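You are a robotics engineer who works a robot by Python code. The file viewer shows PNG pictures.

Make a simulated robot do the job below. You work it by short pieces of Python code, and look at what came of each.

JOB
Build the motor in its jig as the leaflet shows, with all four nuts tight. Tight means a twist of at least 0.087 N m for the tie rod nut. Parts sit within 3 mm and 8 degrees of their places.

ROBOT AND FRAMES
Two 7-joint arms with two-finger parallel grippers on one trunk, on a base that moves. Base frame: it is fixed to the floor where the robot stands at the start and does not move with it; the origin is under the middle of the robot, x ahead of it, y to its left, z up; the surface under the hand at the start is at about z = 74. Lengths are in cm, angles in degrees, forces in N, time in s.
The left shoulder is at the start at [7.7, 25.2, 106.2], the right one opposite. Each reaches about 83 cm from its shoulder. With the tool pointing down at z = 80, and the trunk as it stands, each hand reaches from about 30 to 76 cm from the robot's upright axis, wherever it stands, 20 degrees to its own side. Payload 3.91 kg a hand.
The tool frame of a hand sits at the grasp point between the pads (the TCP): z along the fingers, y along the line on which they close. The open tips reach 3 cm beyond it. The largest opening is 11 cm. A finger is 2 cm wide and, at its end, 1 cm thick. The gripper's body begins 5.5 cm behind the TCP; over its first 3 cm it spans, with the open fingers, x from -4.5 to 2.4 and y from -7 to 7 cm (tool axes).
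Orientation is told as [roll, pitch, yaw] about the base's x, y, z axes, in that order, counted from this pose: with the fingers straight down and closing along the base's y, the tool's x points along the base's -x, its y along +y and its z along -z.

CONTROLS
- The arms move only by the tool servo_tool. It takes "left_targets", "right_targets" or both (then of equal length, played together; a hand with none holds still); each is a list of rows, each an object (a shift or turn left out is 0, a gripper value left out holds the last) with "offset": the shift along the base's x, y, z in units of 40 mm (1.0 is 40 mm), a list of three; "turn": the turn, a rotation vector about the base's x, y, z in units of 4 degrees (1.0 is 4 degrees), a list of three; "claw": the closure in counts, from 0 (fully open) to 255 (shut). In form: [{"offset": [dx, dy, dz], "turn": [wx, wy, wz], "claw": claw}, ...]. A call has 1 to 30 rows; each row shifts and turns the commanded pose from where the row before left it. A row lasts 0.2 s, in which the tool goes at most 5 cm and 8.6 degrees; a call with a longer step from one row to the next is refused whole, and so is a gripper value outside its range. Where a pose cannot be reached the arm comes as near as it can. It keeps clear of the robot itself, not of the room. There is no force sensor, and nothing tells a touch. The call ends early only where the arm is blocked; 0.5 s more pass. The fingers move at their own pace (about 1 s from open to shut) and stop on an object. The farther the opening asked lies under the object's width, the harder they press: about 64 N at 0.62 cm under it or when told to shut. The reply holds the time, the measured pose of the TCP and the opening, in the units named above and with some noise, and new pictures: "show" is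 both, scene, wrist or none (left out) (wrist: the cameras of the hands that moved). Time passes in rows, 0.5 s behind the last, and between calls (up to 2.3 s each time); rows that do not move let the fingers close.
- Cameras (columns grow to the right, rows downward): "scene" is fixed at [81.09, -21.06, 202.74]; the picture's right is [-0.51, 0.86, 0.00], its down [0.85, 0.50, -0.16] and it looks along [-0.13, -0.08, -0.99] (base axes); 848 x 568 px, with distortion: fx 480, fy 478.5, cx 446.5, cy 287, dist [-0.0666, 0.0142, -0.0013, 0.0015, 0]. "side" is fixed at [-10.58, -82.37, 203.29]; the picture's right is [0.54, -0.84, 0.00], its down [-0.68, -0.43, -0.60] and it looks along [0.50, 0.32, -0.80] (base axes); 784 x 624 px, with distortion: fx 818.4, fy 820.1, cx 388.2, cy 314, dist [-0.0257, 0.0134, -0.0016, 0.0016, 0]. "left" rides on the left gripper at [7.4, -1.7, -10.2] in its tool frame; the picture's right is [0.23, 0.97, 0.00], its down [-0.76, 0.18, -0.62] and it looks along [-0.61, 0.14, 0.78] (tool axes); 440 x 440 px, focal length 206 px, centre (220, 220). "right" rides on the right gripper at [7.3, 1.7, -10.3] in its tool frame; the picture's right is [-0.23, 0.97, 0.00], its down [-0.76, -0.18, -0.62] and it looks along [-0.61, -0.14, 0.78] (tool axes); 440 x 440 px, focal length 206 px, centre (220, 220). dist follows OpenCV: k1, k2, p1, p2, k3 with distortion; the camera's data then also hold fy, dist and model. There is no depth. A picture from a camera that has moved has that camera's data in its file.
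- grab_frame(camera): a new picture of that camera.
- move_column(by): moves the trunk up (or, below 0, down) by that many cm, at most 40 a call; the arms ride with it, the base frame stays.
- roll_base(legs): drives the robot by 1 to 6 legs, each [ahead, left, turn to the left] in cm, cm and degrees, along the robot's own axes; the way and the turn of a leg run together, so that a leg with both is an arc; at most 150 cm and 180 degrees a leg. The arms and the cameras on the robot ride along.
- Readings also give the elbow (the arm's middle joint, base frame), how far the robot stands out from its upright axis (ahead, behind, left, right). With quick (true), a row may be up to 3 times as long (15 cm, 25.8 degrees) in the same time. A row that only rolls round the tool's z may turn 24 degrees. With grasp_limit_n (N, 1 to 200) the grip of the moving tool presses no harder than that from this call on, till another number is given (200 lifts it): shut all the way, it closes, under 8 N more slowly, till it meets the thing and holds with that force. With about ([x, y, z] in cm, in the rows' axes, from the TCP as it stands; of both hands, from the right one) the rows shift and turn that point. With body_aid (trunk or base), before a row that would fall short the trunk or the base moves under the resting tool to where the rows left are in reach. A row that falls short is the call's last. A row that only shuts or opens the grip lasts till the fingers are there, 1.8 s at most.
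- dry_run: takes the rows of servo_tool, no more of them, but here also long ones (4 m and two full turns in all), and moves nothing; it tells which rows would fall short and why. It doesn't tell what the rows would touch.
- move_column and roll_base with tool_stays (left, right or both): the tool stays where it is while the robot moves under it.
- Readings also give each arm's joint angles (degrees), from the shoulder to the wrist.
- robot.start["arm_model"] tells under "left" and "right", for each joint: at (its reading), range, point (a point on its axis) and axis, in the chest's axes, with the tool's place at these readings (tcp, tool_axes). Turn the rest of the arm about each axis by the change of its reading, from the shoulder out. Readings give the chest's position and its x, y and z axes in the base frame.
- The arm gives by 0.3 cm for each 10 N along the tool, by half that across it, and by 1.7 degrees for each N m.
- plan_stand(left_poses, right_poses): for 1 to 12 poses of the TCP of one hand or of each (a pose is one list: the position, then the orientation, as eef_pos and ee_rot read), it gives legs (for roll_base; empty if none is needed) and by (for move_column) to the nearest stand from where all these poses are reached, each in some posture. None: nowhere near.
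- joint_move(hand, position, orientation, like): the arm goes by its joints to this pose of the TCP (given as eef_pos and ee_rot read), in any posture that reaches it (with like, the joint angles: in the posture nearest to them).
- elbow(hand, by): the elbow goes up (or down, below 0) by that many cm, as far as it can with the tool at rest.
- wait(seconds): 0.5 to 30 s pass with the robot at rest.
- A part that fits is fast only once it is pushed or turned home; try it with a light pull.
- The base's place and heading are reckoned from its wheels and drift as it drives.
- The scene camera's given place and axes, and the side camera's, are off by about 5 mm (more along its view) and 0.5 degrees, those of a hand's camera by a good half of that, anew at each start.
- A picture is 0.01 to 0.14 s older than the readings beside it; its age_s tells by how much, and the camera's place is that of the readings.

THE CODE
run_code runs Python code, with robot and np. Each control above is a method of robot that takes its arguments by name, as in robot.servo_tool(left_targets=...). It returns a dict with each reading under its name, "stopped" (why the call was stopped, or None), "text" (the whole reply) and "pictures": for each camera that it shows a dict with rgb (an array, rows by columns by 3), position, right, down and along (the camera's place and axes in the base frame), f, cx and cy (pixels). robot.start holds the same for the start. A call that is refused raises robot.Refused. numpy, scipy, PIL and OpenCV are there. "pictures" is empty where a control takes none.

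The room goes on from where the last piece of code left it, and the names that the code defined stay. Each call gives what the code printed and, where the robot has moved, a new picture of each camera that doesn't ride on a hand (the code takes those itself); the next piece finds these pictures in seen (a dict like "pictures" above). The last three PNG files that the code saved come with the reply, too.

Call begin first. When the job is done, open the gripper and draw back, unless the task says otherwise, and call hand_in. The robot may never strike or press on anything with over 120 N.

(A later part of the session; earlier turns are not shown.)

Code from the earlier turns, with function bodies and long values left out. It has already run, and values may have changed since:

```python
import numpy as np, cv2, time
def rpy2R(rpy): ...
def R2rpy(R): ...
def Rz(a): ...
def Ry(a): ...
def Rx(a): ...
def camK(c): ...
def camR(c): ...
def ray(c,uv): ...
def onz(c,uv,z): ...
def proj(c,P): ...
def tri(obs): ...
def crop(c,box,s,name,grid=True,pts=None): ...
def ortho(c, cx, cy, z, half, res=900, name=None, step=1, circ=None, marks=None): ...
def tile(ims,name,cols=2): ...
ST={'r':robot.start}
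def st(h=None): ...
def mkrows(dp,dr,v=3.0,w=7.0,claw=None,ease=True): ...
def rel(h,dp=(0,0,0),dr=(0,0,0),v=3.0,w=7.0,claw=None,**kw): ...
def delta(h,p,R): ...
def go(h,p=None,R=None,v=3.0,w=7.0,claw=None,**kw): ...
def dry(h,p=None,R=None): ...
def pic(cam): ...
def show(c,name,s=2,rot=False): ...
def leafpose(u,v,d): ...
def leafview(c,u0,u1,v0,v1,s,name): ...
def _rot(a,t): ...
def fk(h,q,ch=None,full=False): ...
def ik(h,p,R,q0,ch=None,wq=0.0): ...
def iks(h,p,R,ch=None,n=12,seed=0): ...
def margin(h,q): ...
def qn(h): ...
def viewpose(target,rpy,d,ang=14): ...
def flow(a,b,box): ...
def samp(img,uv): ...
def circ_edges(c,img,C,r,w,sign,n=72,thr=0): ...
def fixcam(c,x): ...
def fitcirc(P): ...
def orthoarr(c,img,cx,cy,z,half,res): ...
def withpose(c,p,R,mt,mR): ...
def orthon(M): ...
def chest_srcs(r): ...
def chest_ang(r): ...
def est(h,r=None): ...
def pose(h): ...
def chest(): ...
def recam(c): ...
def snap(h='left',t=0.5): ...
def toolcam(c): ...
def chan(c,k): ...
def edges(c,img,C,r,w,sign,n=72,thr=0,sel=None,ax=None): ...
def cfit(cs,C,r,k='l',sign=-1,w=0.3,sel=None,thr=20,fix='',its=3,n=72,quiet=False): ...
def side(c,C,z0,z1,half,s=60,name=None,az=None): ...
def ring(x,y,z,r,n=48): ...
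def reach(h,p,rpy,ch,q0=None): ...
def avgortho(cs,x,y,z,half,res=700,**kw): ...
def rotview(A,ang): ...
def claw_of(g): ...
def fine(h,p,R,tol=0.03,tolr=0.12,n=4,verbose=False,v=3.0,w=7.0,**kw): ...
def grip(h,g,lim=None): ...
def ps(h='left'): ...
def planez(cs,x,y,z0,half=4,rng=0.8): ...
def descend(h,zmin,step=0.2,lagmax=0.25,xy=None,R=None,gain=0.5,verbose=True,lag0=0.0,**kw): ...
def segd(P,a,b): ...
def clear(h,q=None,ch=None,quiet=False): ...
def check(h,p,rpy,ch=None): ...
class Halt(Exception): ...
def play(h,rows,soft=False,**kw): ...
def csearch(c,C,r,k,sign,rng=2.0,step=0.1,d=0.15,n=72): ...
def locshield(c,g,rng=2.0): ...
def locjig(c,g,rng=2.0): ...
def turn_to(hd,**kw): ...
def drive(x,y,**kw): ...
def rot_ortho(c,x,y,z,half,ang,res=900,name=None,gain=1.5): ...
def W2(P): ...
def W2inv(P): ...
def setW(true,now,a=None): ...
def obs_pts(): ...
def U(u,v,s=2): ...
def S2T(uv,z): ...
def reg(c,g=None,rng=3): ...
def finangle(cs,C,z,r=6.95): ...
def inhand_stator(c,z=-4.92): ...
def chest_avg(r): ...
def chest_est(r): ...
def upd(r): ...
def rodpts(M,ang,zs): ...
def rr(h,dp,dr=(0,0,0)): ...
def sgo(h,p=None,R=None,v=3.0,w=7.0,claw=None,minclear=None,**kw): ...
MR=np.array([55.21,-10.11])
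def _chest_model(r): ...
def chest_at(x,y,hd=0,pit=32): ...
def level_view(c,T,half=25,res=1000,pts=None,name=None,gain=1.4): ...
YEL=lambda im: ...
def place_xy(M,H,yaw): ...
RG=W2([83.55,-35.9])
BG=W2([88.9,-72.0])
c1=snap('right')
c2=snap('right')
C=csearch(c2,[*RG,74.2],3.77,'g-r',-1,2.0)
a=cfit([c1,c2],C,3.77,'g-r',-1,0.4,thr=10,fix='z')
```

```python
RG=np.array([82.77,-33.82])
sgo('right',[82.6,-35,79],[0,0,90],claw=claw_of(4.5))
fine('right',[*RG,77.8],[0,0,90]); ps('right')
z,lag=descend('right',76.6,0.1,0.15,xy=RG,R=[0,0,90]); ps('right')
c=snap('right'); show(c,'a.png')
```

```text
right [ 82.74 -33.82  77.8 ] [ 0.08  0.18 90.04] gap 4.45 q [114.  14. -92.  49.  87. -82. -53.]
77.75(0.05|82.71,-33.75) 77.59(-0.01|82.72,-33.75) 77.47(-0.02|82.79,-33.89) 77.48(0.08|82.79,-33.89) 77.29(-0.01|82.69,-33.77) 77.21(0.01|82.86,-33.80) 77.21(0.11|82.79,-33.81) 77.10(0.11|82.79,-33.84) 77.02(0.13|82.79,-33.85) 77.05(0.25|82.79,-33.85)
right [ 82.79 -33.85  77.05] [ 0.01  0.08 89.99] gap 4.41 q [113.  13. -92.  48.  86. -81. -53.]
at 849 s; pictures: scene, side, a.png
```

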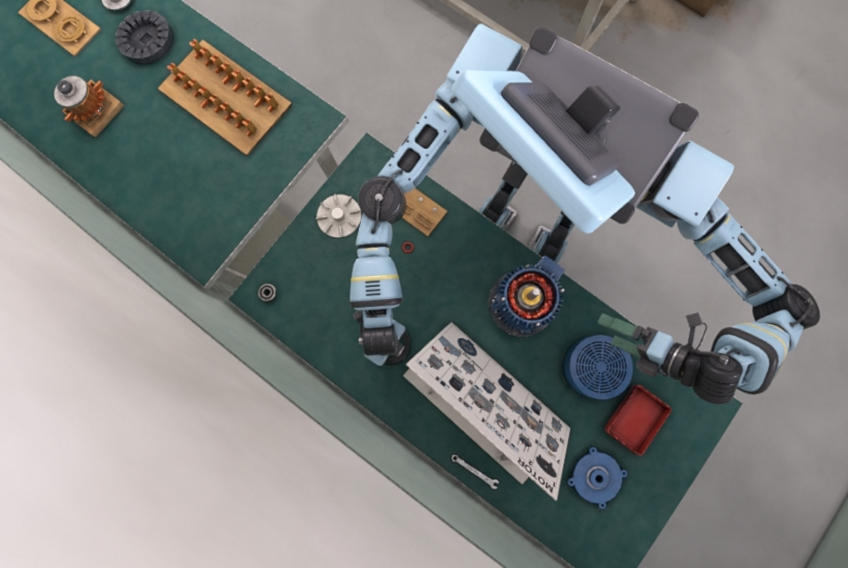

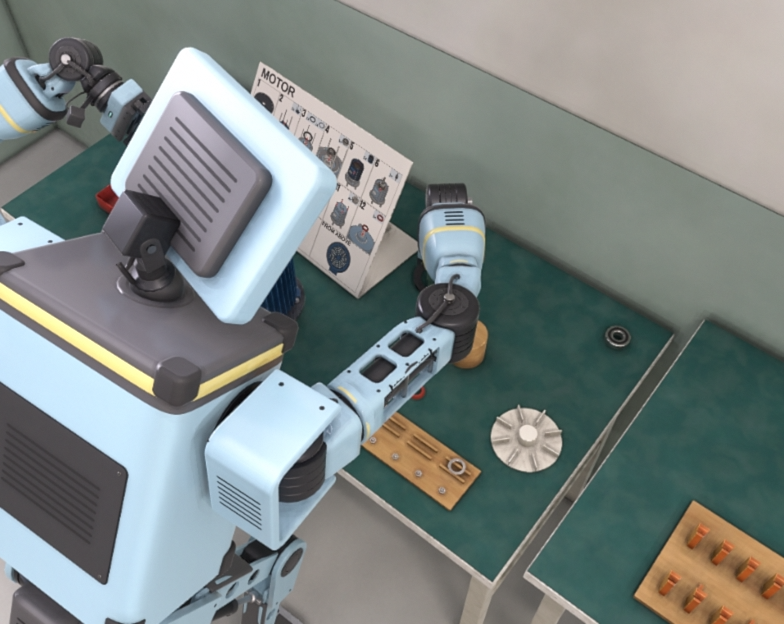

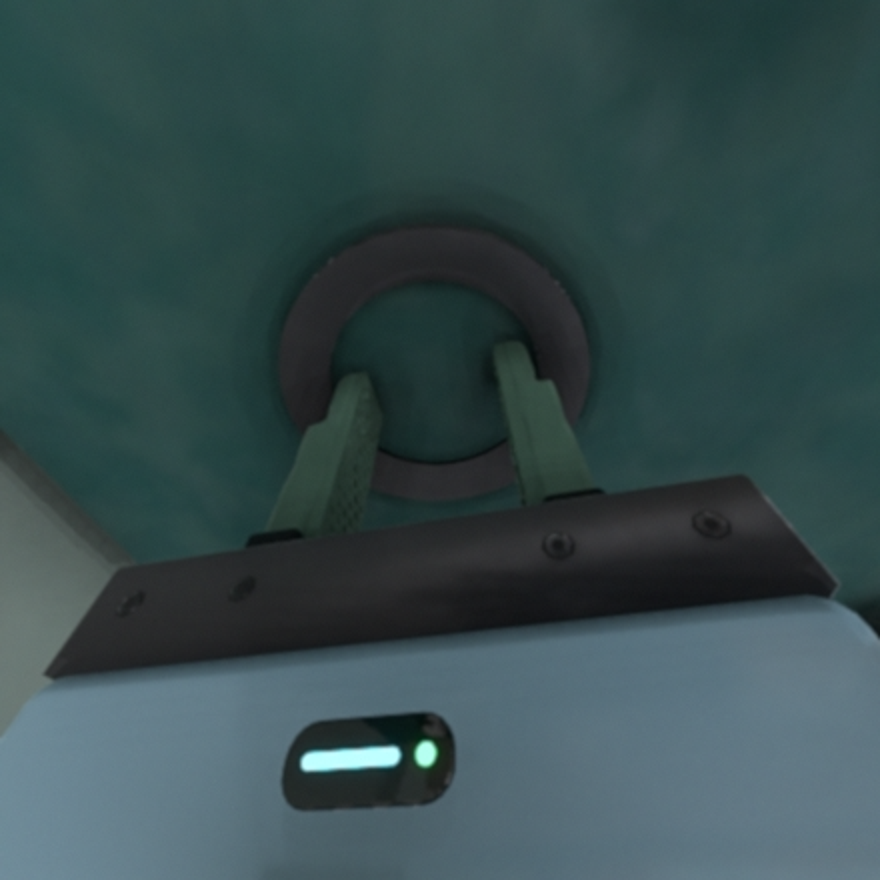

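```python
rel('right',[0,0,0.15]); ps('right')
for g in (4.9,5.3,5.65):
    print(g,grip('right',g,20)); ps('right')
c=snap('right'); show(c,'a.png')
```

```text
right [ 82.78 -33.83  77.01] [-0.03  0.14 89.9 ] gap 4.46 q [113.  13. -92.  48.  86. -81. -53.]
4.9 4.92
right [ 82.75 -33.84  77.03] [ 0.18 -0.25 89.93] gap 4.92 q [113.  13. -92.  48.  86. -81. -53.]
5.3 5.29
right [ 82.73 -33.8   77.02] [ 0.06 -0.26 89.95] gap 5.29 q [113.  14. -92.  48.  86. -81. -53.]
5.65 5.44
right [ 82.78 -33.83  77.01] [-0.02 -0.3  89.95] gap 5.44 q [113.  14. -92.  48.  86. -81. -53.]
at 853 s; pictures: scene, side, a.png
```

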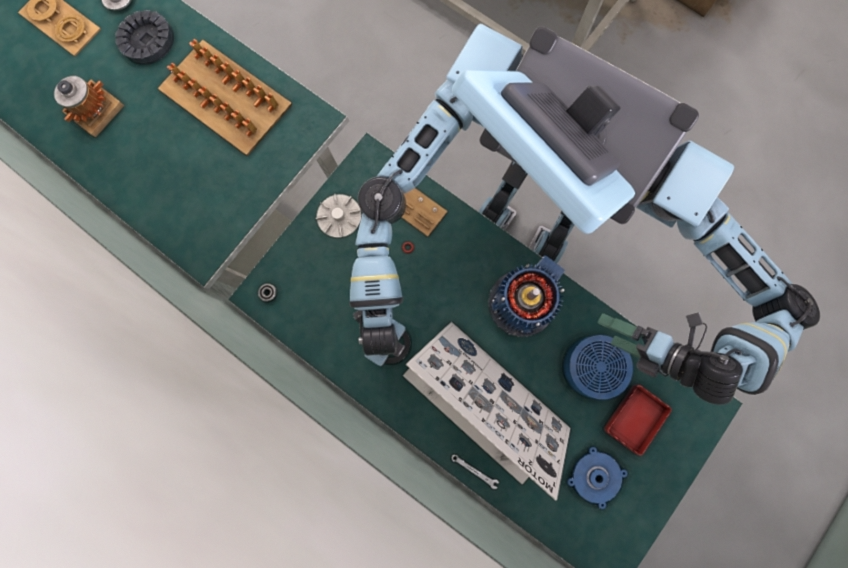

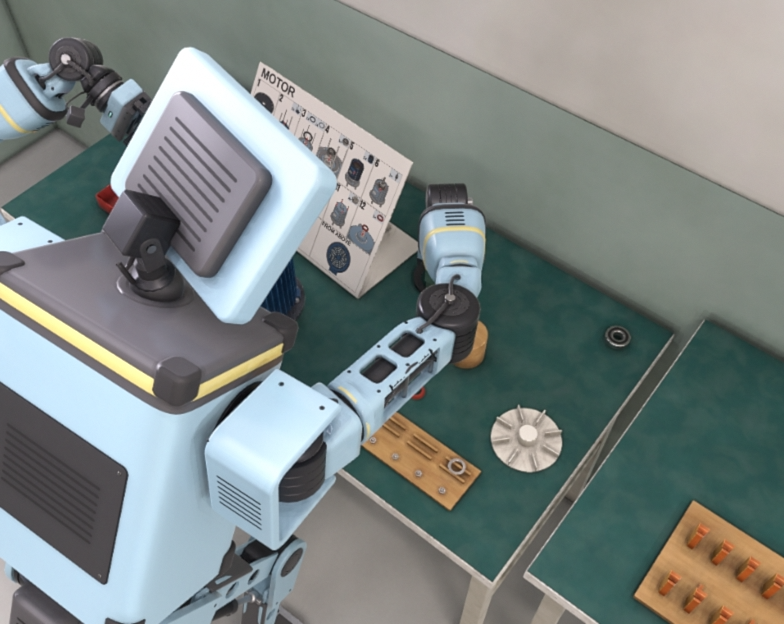

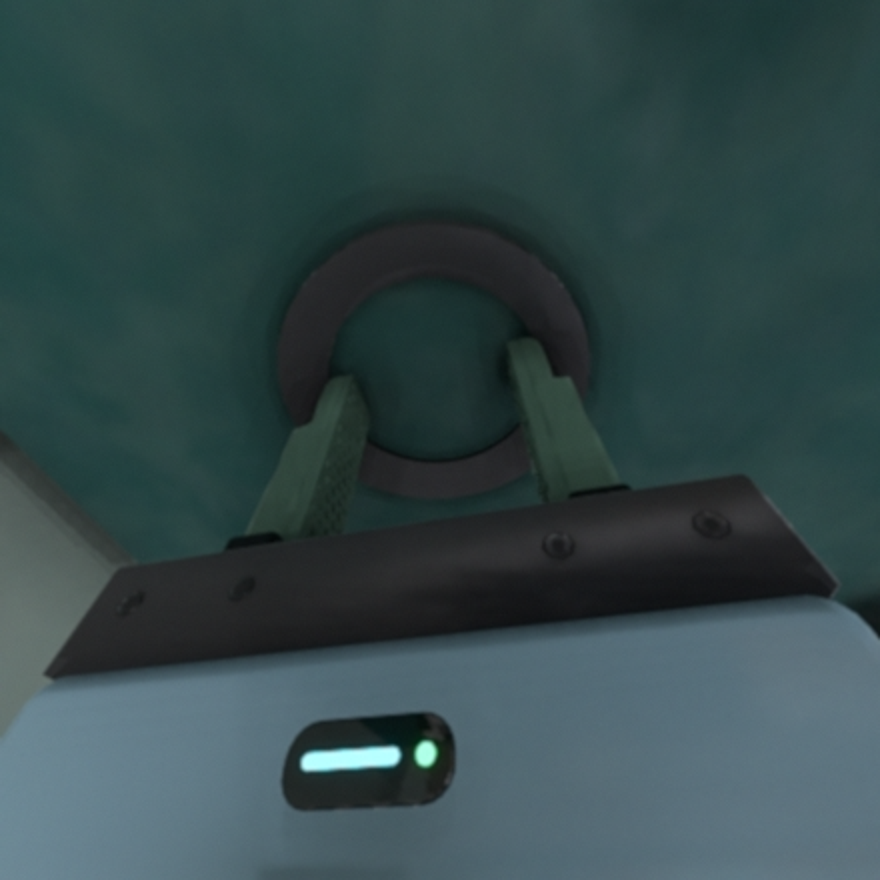

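```python
c0=snap('right',0)
def ringtool(c,z0=2.85):
    t=toolcam(c); 
    # tool frame: z along fingers
    return cfit([t],[0,0,z0],3.77,'g-r',-1,0.3,thr=10,fix='r')
rel('right',[0,0,0.8],v=0.3); ps('right')
c1=snap('right'); upd(robot.wait(seconds=6)); c2=snap('right'); ps('right')
for c in (c0,c1,c2): ringtool(c)
tile([crop(c,(120,90,320,270),4,None) for c in (c0,c1,c2)],'a.png',2)
```

```text
right [ 82.71 -33.87  77.8 ] [ 0.02 -0.26 90.  ] gap 5.43 q [114.  14. -94.  49.  88. -81. -53.]
right [ 82.71 -33.87  77.8 ] [ 0.02 -0.26 89.9 ] gap 5.43 q [114.  14. -94.  49.  88. -81. -53.]
circle [-0.101, -0.029, 3.078, 3.77] n 66 med 0.032 inl 0.68
circle [-0.113, -0.053, 2.987, 3.77] n 63 med 0.063 inl 0.44
circle [-0.244, -0.16, 3.359, 3.77] n 55 med 0.065 inl 0.47
at 862 s; pictures: scene, side, a.png
```

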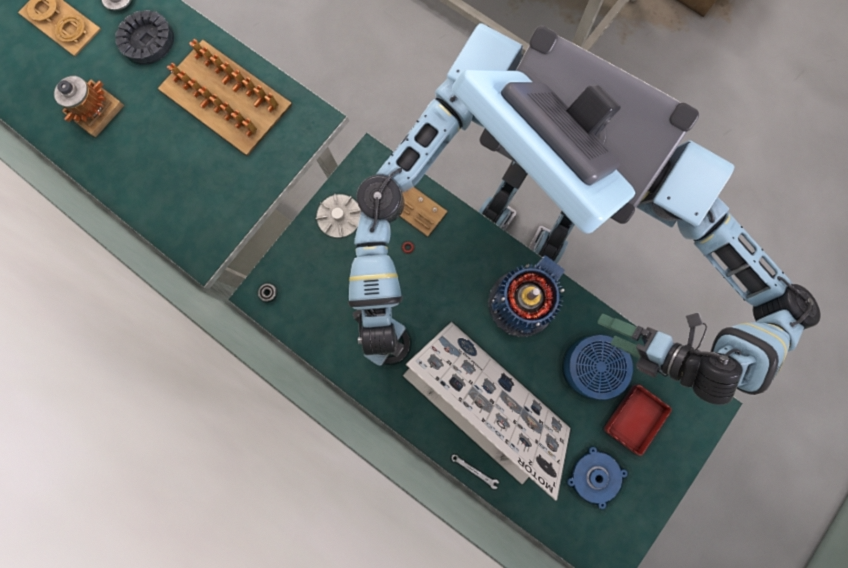

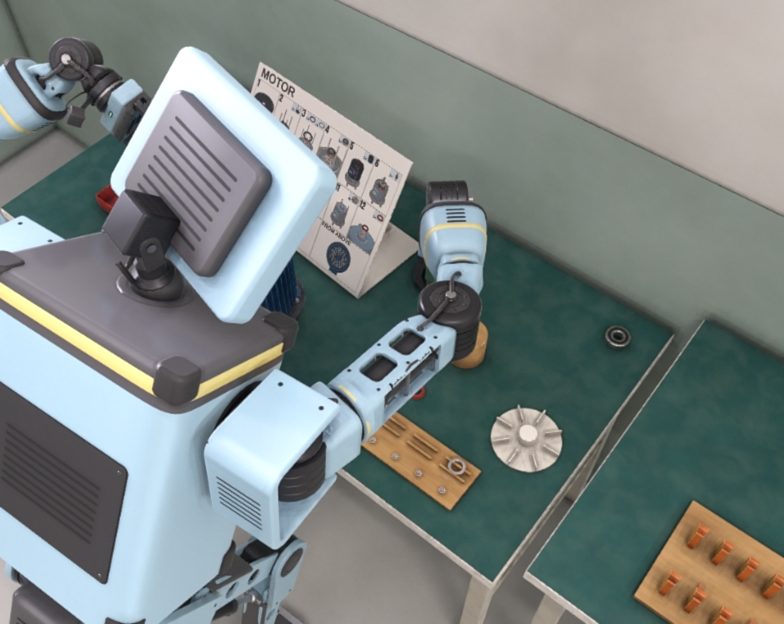

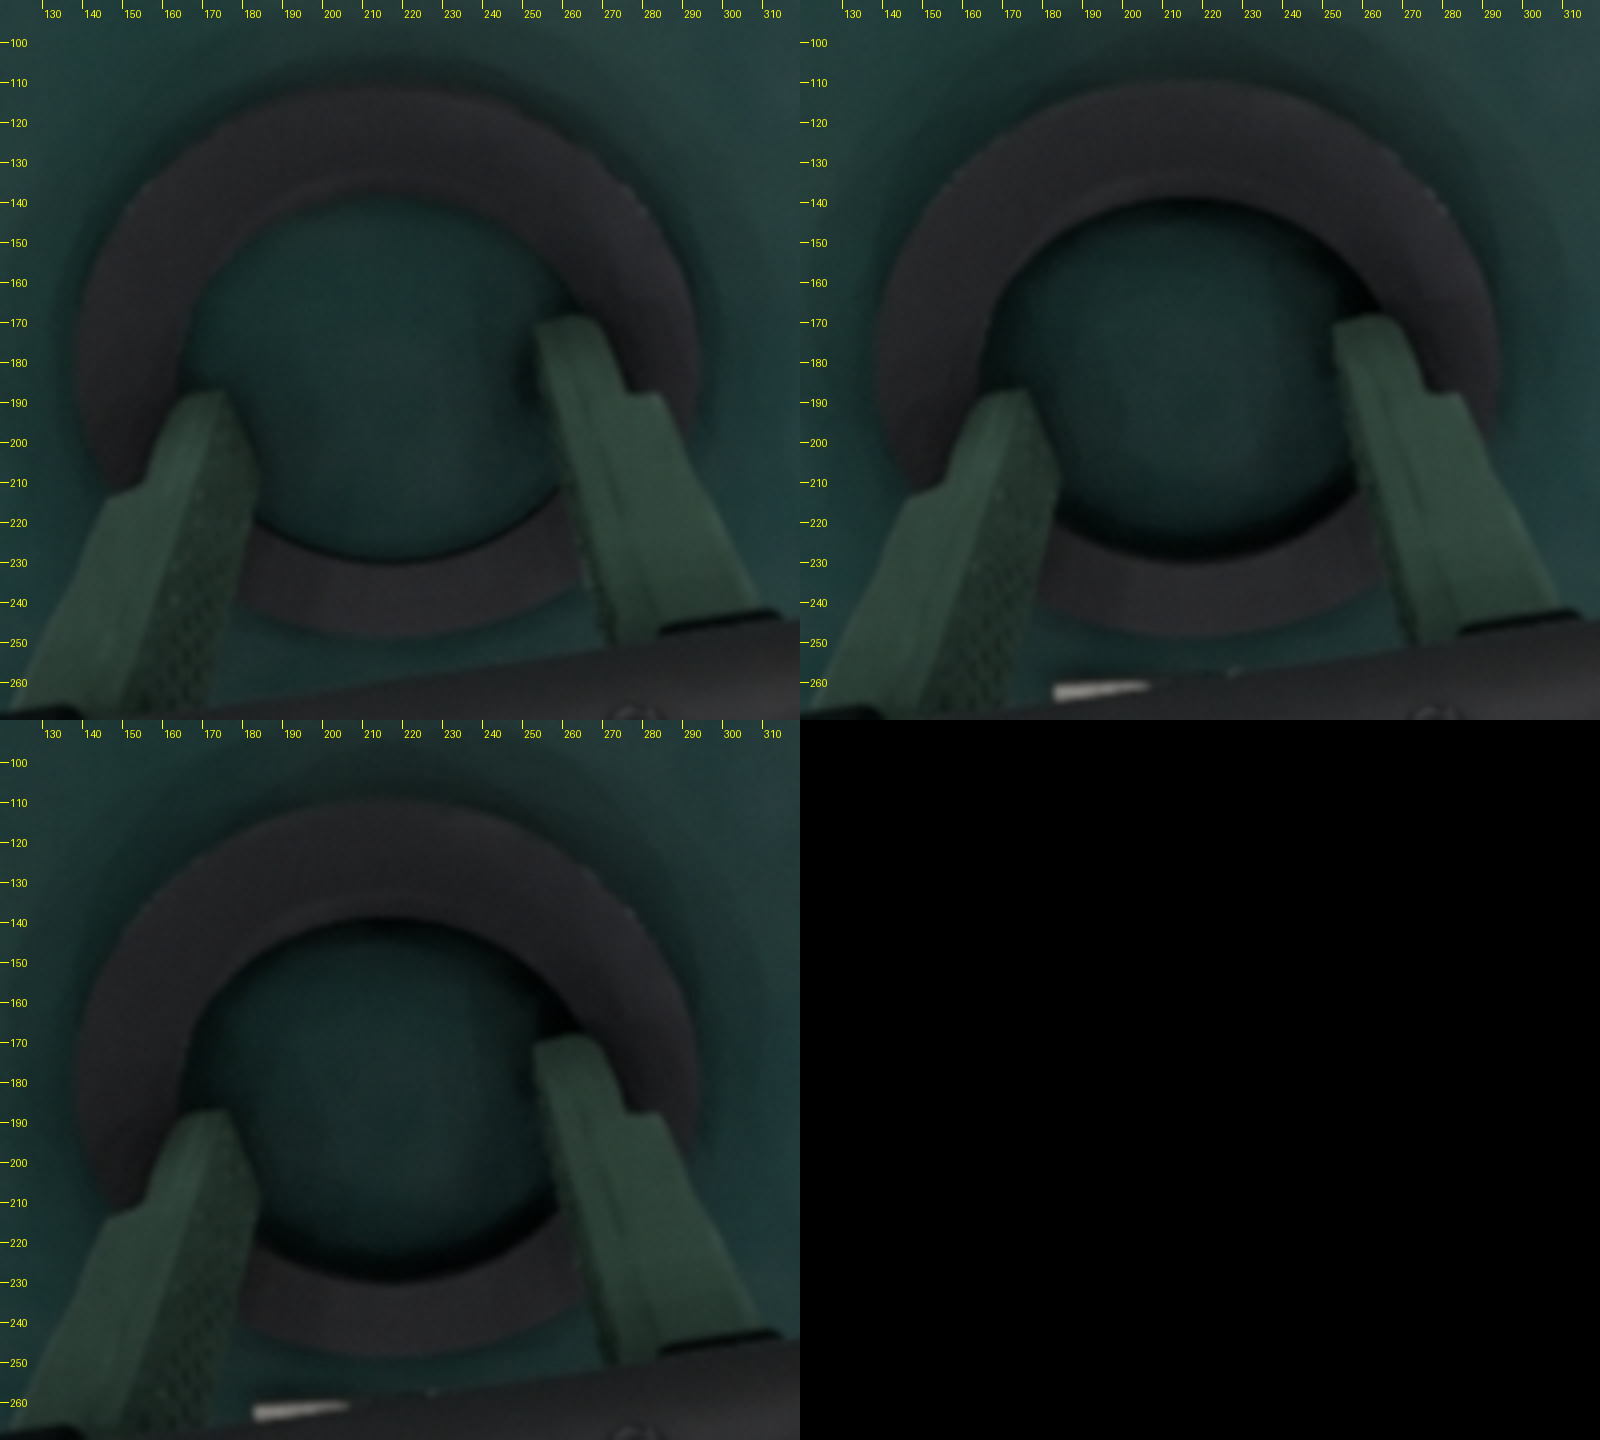

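```python
sgo('right',[81,-36,78.2],[0,0,90],v=1.2)
sgo('right',[68,-33,79],[0,0,85.7],v=2,minclear=1.5)
c1=snap('right'); ps('right')
assert abs(ST['r']['right_finger_gap']-5.43)<0.08
sgo('right',[66,-33,103],[0,0,85.7],v=2,minclear=3)
c2=snap('right'); ps('right')
dry('right',[*MR,103],[0,0,85.7]); dry('right',[*MR,103],[0,0,-4.3])
tile([show(c,None) for c in (c1,c2)],'a.png',2)
```

```text
right [ 67.92 -32.92  78.98] [-0.32  0.08 85.66] gap 5.43 q [116.  32. -96.  98.  83. -82. -17.]
right [ 66.03 -33.02 103.12] [-0.3   0.05 85.63] gap 5.43 q [ 136.   32.  -82.   98.  104. -103.  -15.]
every row is in reach
every row is in reach
at 870 s; pictures: scene, side, a.png
```

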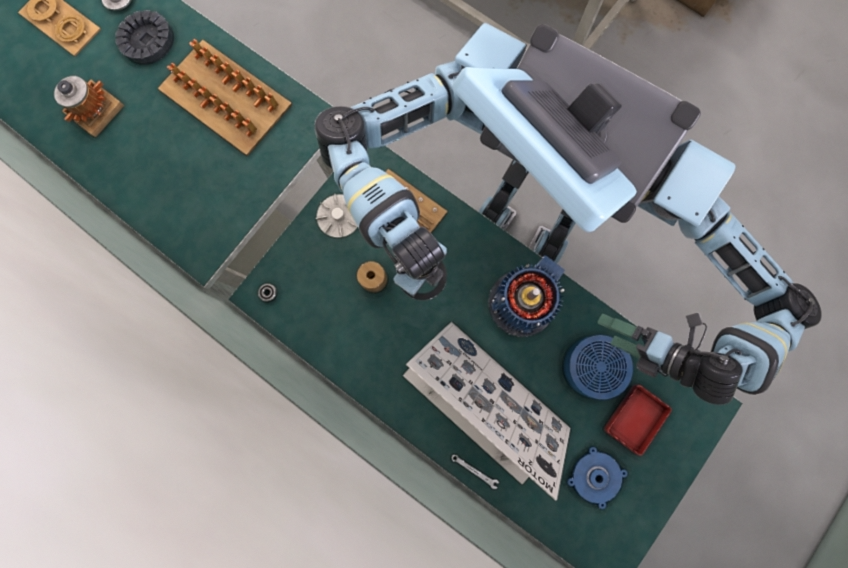

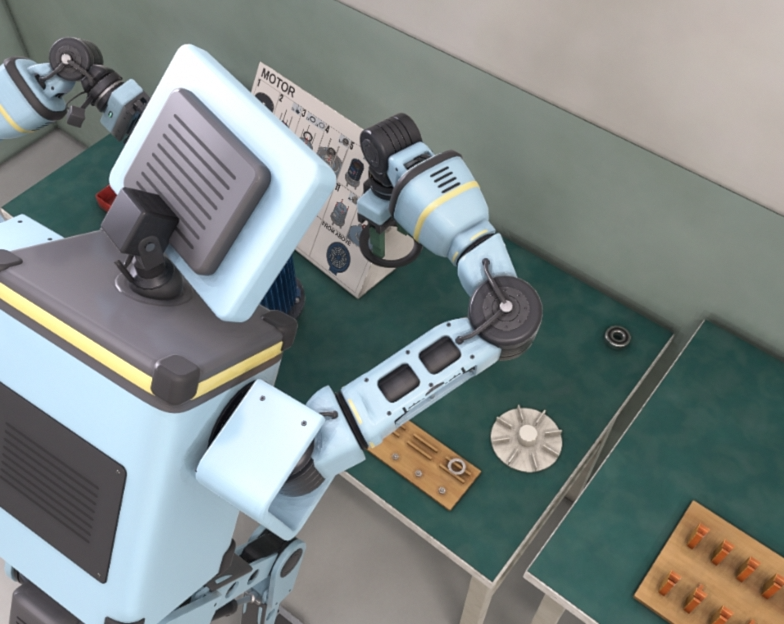

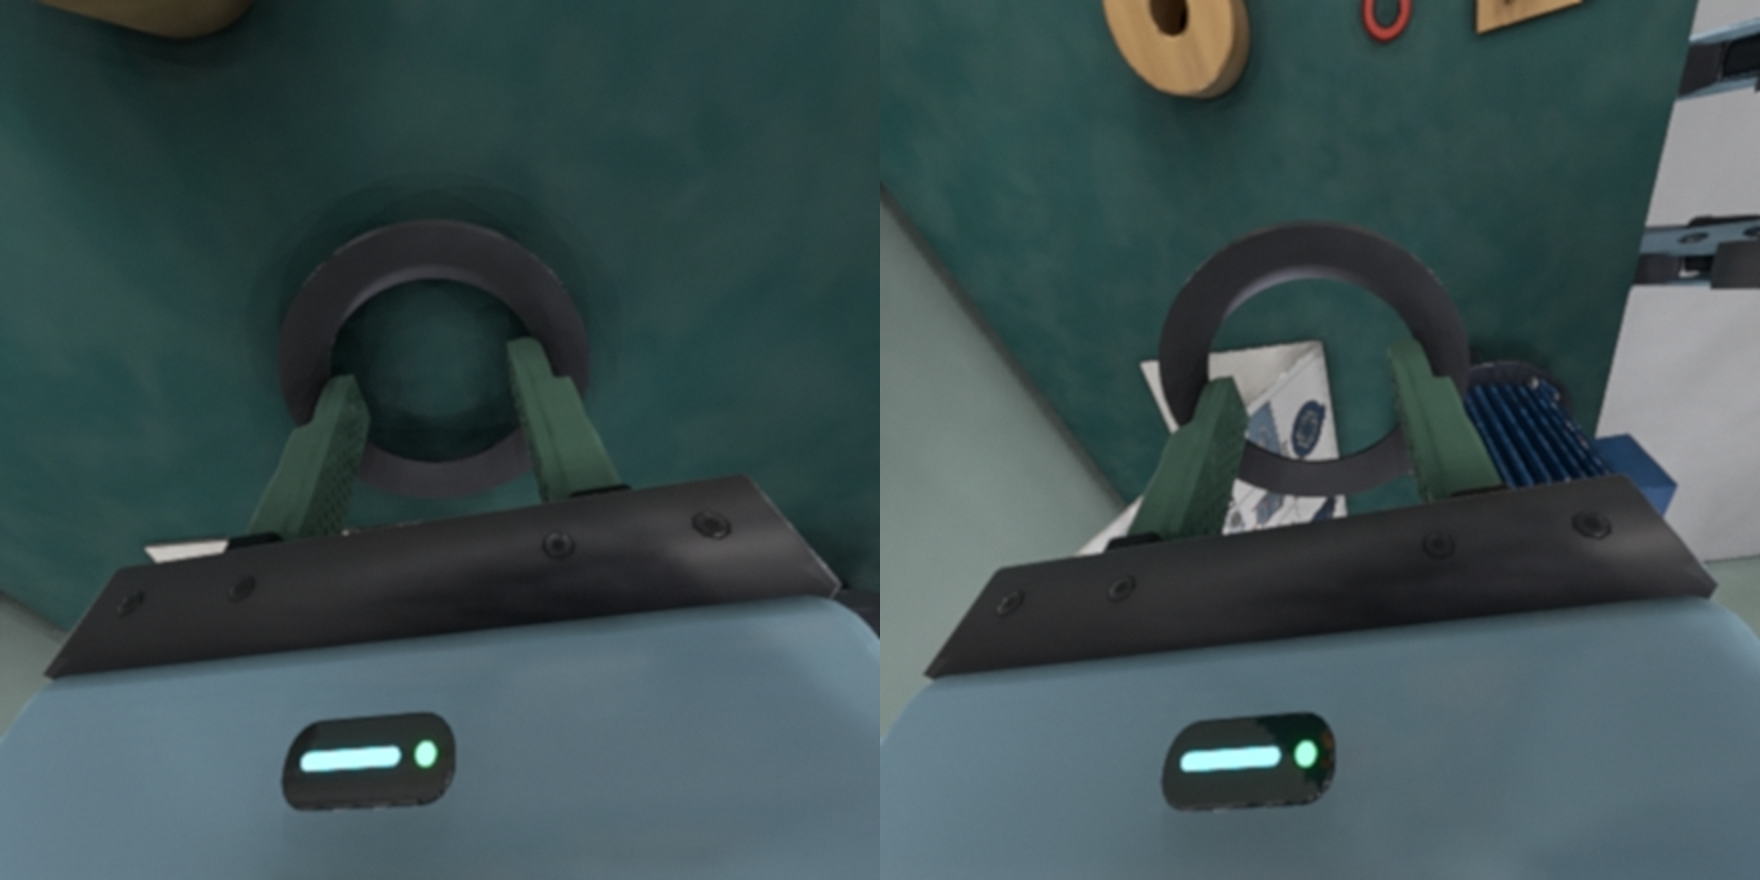

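```python
sgo('right',[*MR,103],[0,0,85.7],v=2)
fine('right',[*MR,103],[0,0,85.7]); ps('right')
c1=snap('right'); cl=snap('left',0)
a=cfit([c1],[*MR,93.55],6.4,'b',-1,0.3,fix='zr')
b=cfit([cl],[*MR,93.55],6.4,'b',-1,0.3,fix='zr')
tile([show(c1,None),show(cl,None)],'a.png',2)
ortho(c1,*MR,93.55,9,900,'b.png',circ=[(a[0],a[1],6.4),(a[0],a[1],5.87)])
```

```text
right [ 55.25 -10.17 103.09] [ 0.31  0.13 85.52] gap 5.43 q [140.  -2. -81.  89. 108. -98.  10.]
circle [55.236, -10.104, 93.55, 6.4] n 54 med 0.028 inl 0.70
circle [55.213, -10.007, 93.55, 6.4] n 56 med 0.027 inl 0.79
at 875 s; pictures: scene, side, a.png, b.png
```

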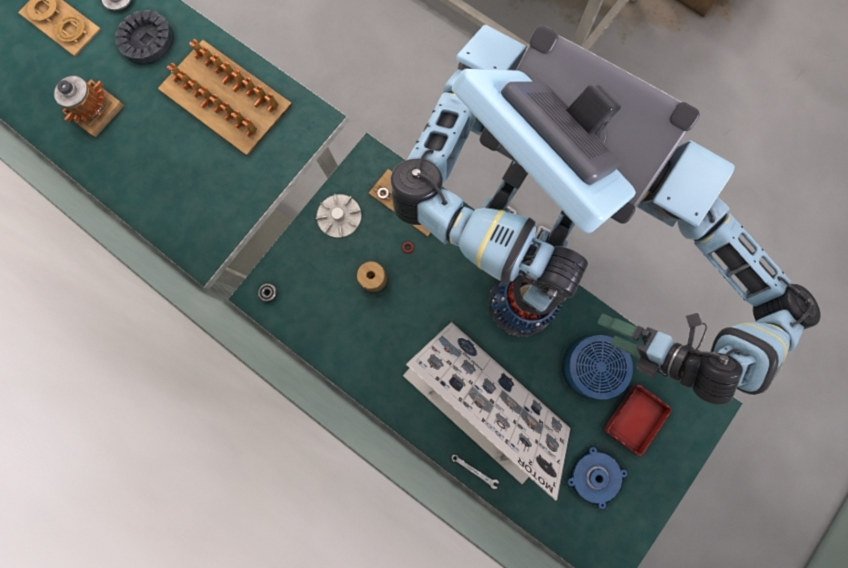

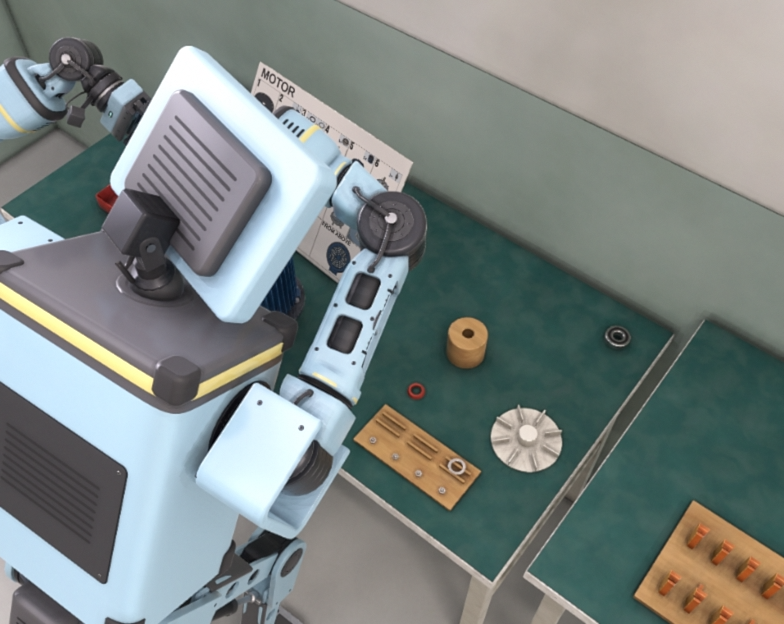

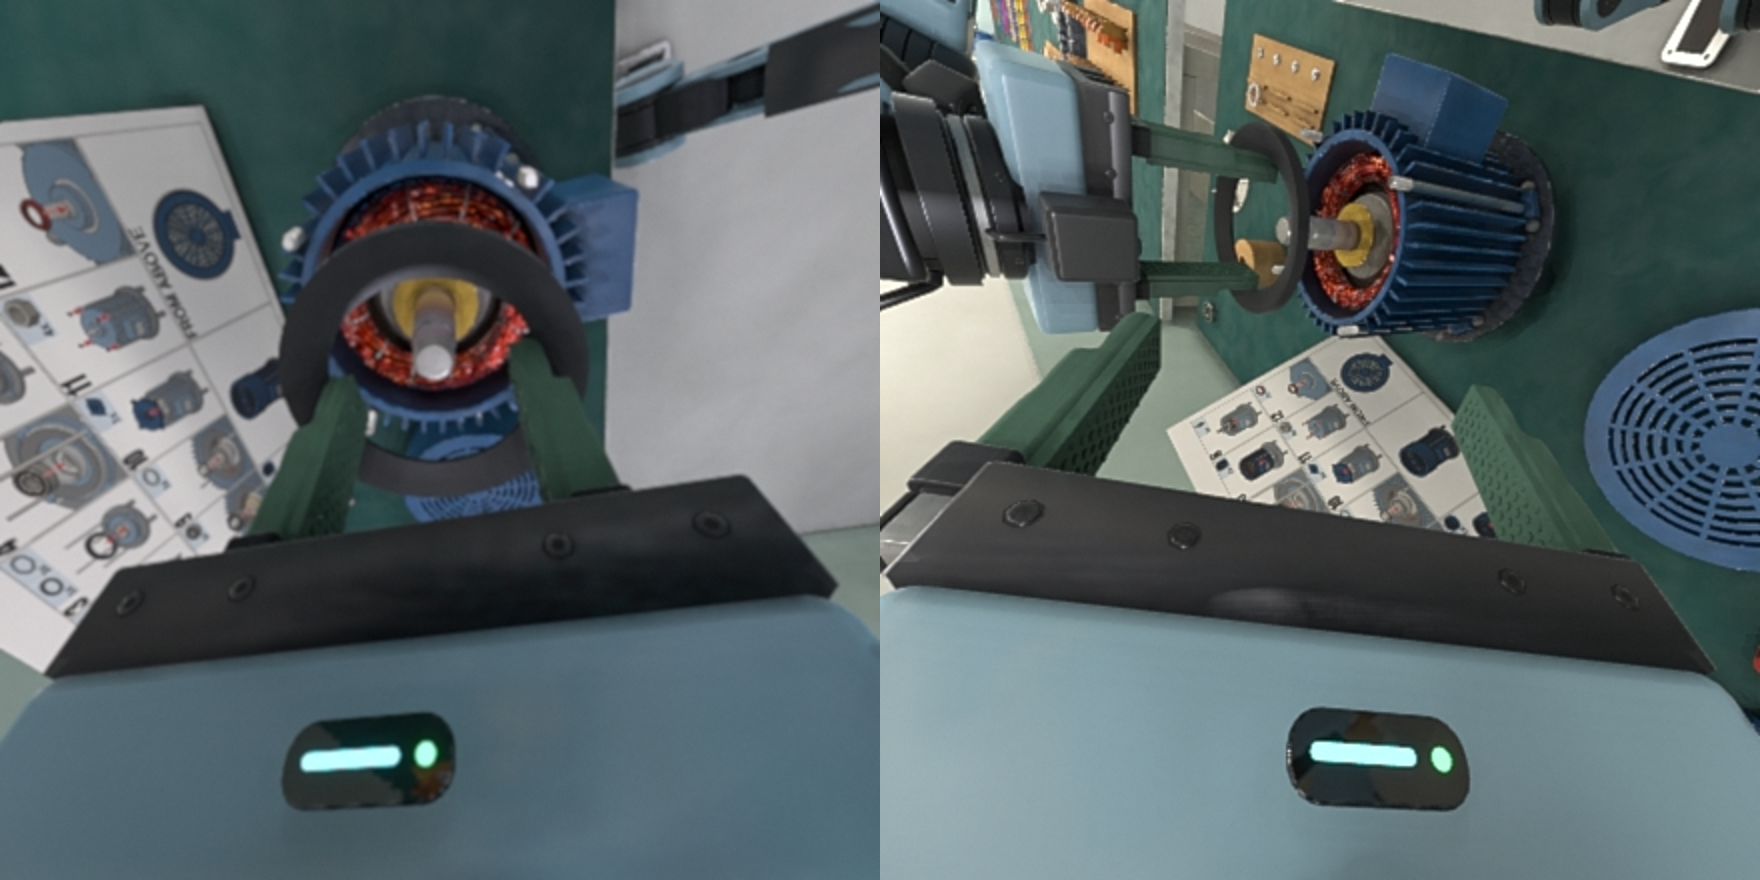

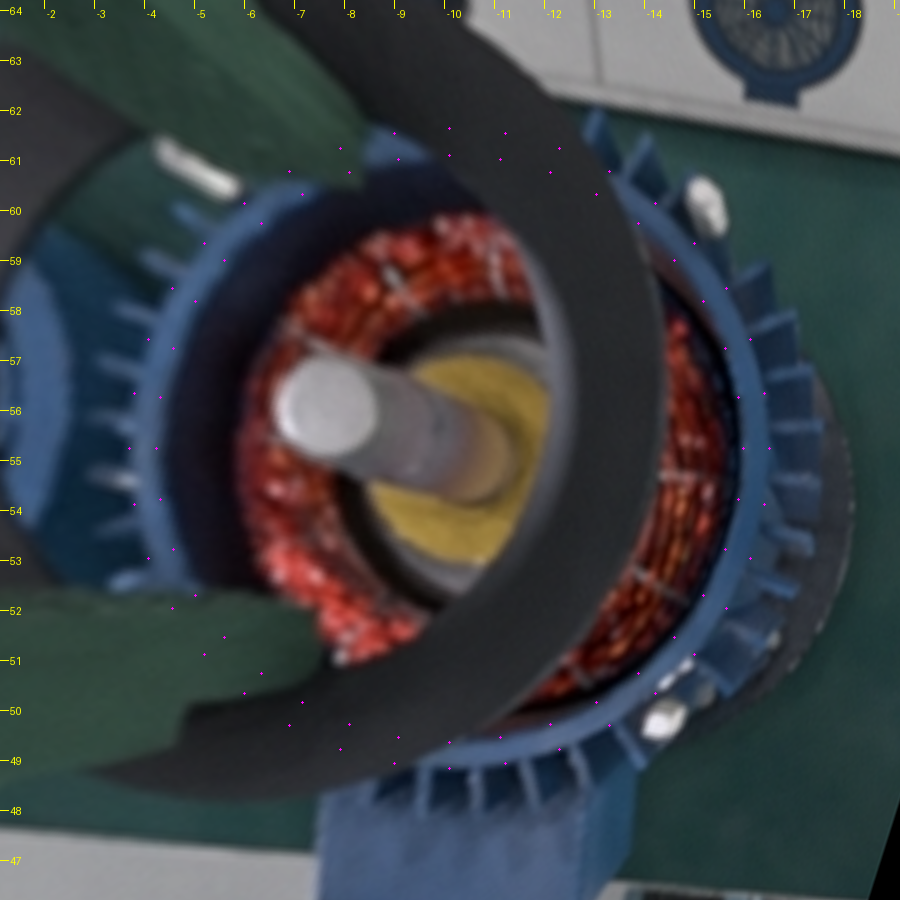

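```python
MR=np.array([55.23,-10.08])
go('right',[*MR,97.3],[0,0,85.7],v=1.2); fine('right',[*MR,97.3],[0,0,85.7]); ps('right')
z,lag=descend('right',95.6,0.3,0.15,xy=MR,R=[0,0,85.7])
if lag<0.15: z,lag=descend('right',94.5,0.1,0.16,xy=MR,R=[0,0,85.7])
ps('right')
c1=snap('right'); cl=snap('left',0)
tile([crop(c1,(100,60,340,300),3.6,None),crop(cl,(150,20,330,200),4.8,None)],'a.png',2)
```

```text
right [ 55.37 -10.14  97.43] [ 0.14 -0.08 85.36] gap 5.43 q [135.  -2. -86.  93. 103. -93.  12.]
97.03(-0.10|55.16,-10.13) 96.76(-0.07|55.18,-10.14) 96.45(-0.09|55.15,-10.13) 96.19(-0.04|55.27,-10.11) 95.89(-0.05|55.22,-10.05) 95.52(-0.12|55.24,-10.04) 95.50(-0.10|55.36,-10.06)
95.51(0.11|55.31,-10.03) 95.33(0.03|55.26,-10.03) 95.20(-0.00|55.19,-10.09) 95.12(0.02|55.25,-10.04) 95.13(0.13|55.25,-10.04) 95.12(0.22|55.23,-10.07)
right [ 55.23 -10.07  95.12] [-0.07 -0.3  85.61] gap 5.43 q [132.  -2. -87.  94. 100. -91.  12.]
at 886 s; pictures: scene, side, a.png
```

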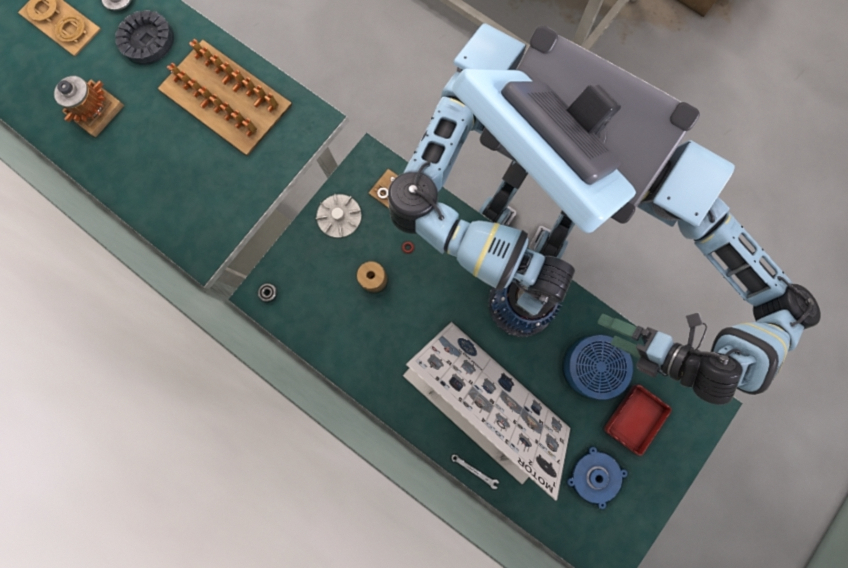

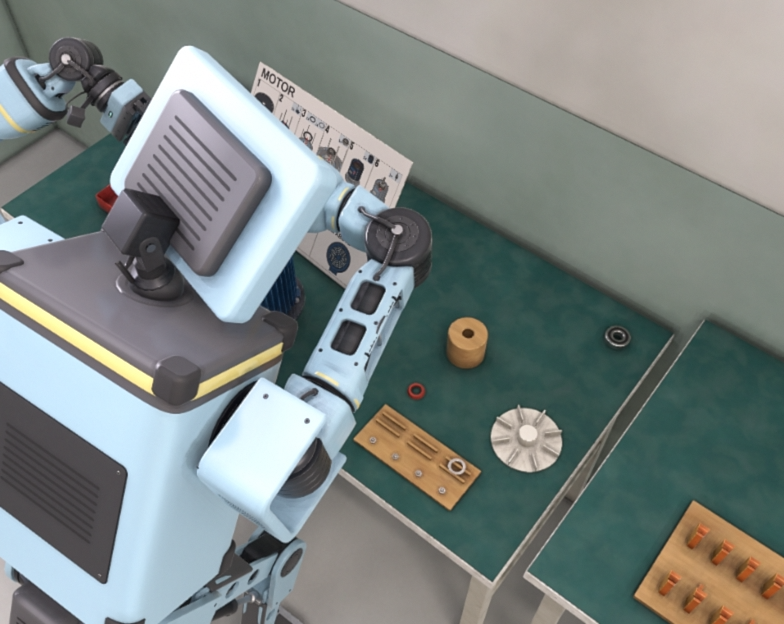

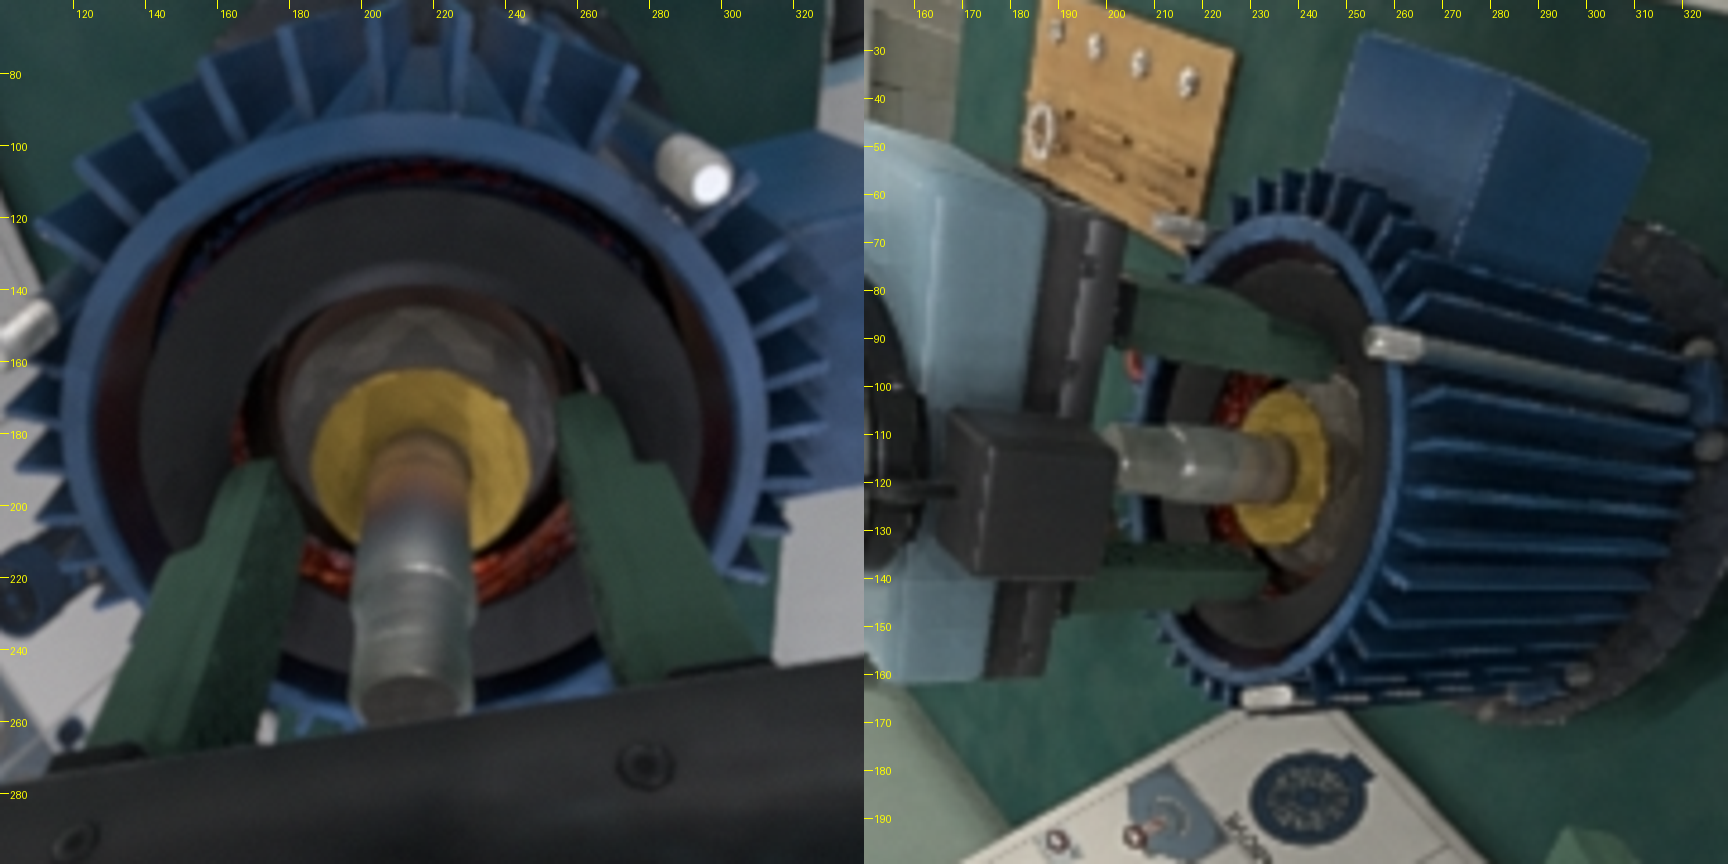

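```python
rel('right',[0,0,0.18]); print(grip('right',5.05,20))
rel('right',[0,0,8],v=1.2); ps('right')
c1=snap('right'); cl=snap('left',0)
a=cfit([c1],[*MR,93.55],6.4,'b',-1,0.3,fix='zr')
ortho(c1,a[0],a[1],92.85,7.5,800,'a.png',circ=[(a[0],a[1],5.4)])
ortho(c1,a[0],a[1],92.2,7.5,800,'b.png',circ=[(a[0],a[1],3.77),(a[0],a[1],2.15)])
b=cfit([c1],[*MR,92.25],3.77,'r-g',-1,0.3,fix='zr',sel=(110,180),thr=15)
y=cfit([c1],[*MR,92.3],2.15,YEL,-1,0.3,fix='z',thr=15)
```

```text
5.23
right [ 55.24 -10.03 103.12] [-0.13 -0.07 85.71] gap 5.07 q [139.  -2. -82.  89. 107. -98.  10.]
circle [55.285, -10.092, 93.55, 6.4] n 67 med 0.026 inl 0.87
circle [55.182, -10.174, 92.25, 3.77] n 23 med 0.024 inl 0.83
circle [55.217, -10.049, 92.3, 2.202] n 63 med 0.011 inl 0.94
at 890 s; pictures: scene, side, a.png, b.png
```

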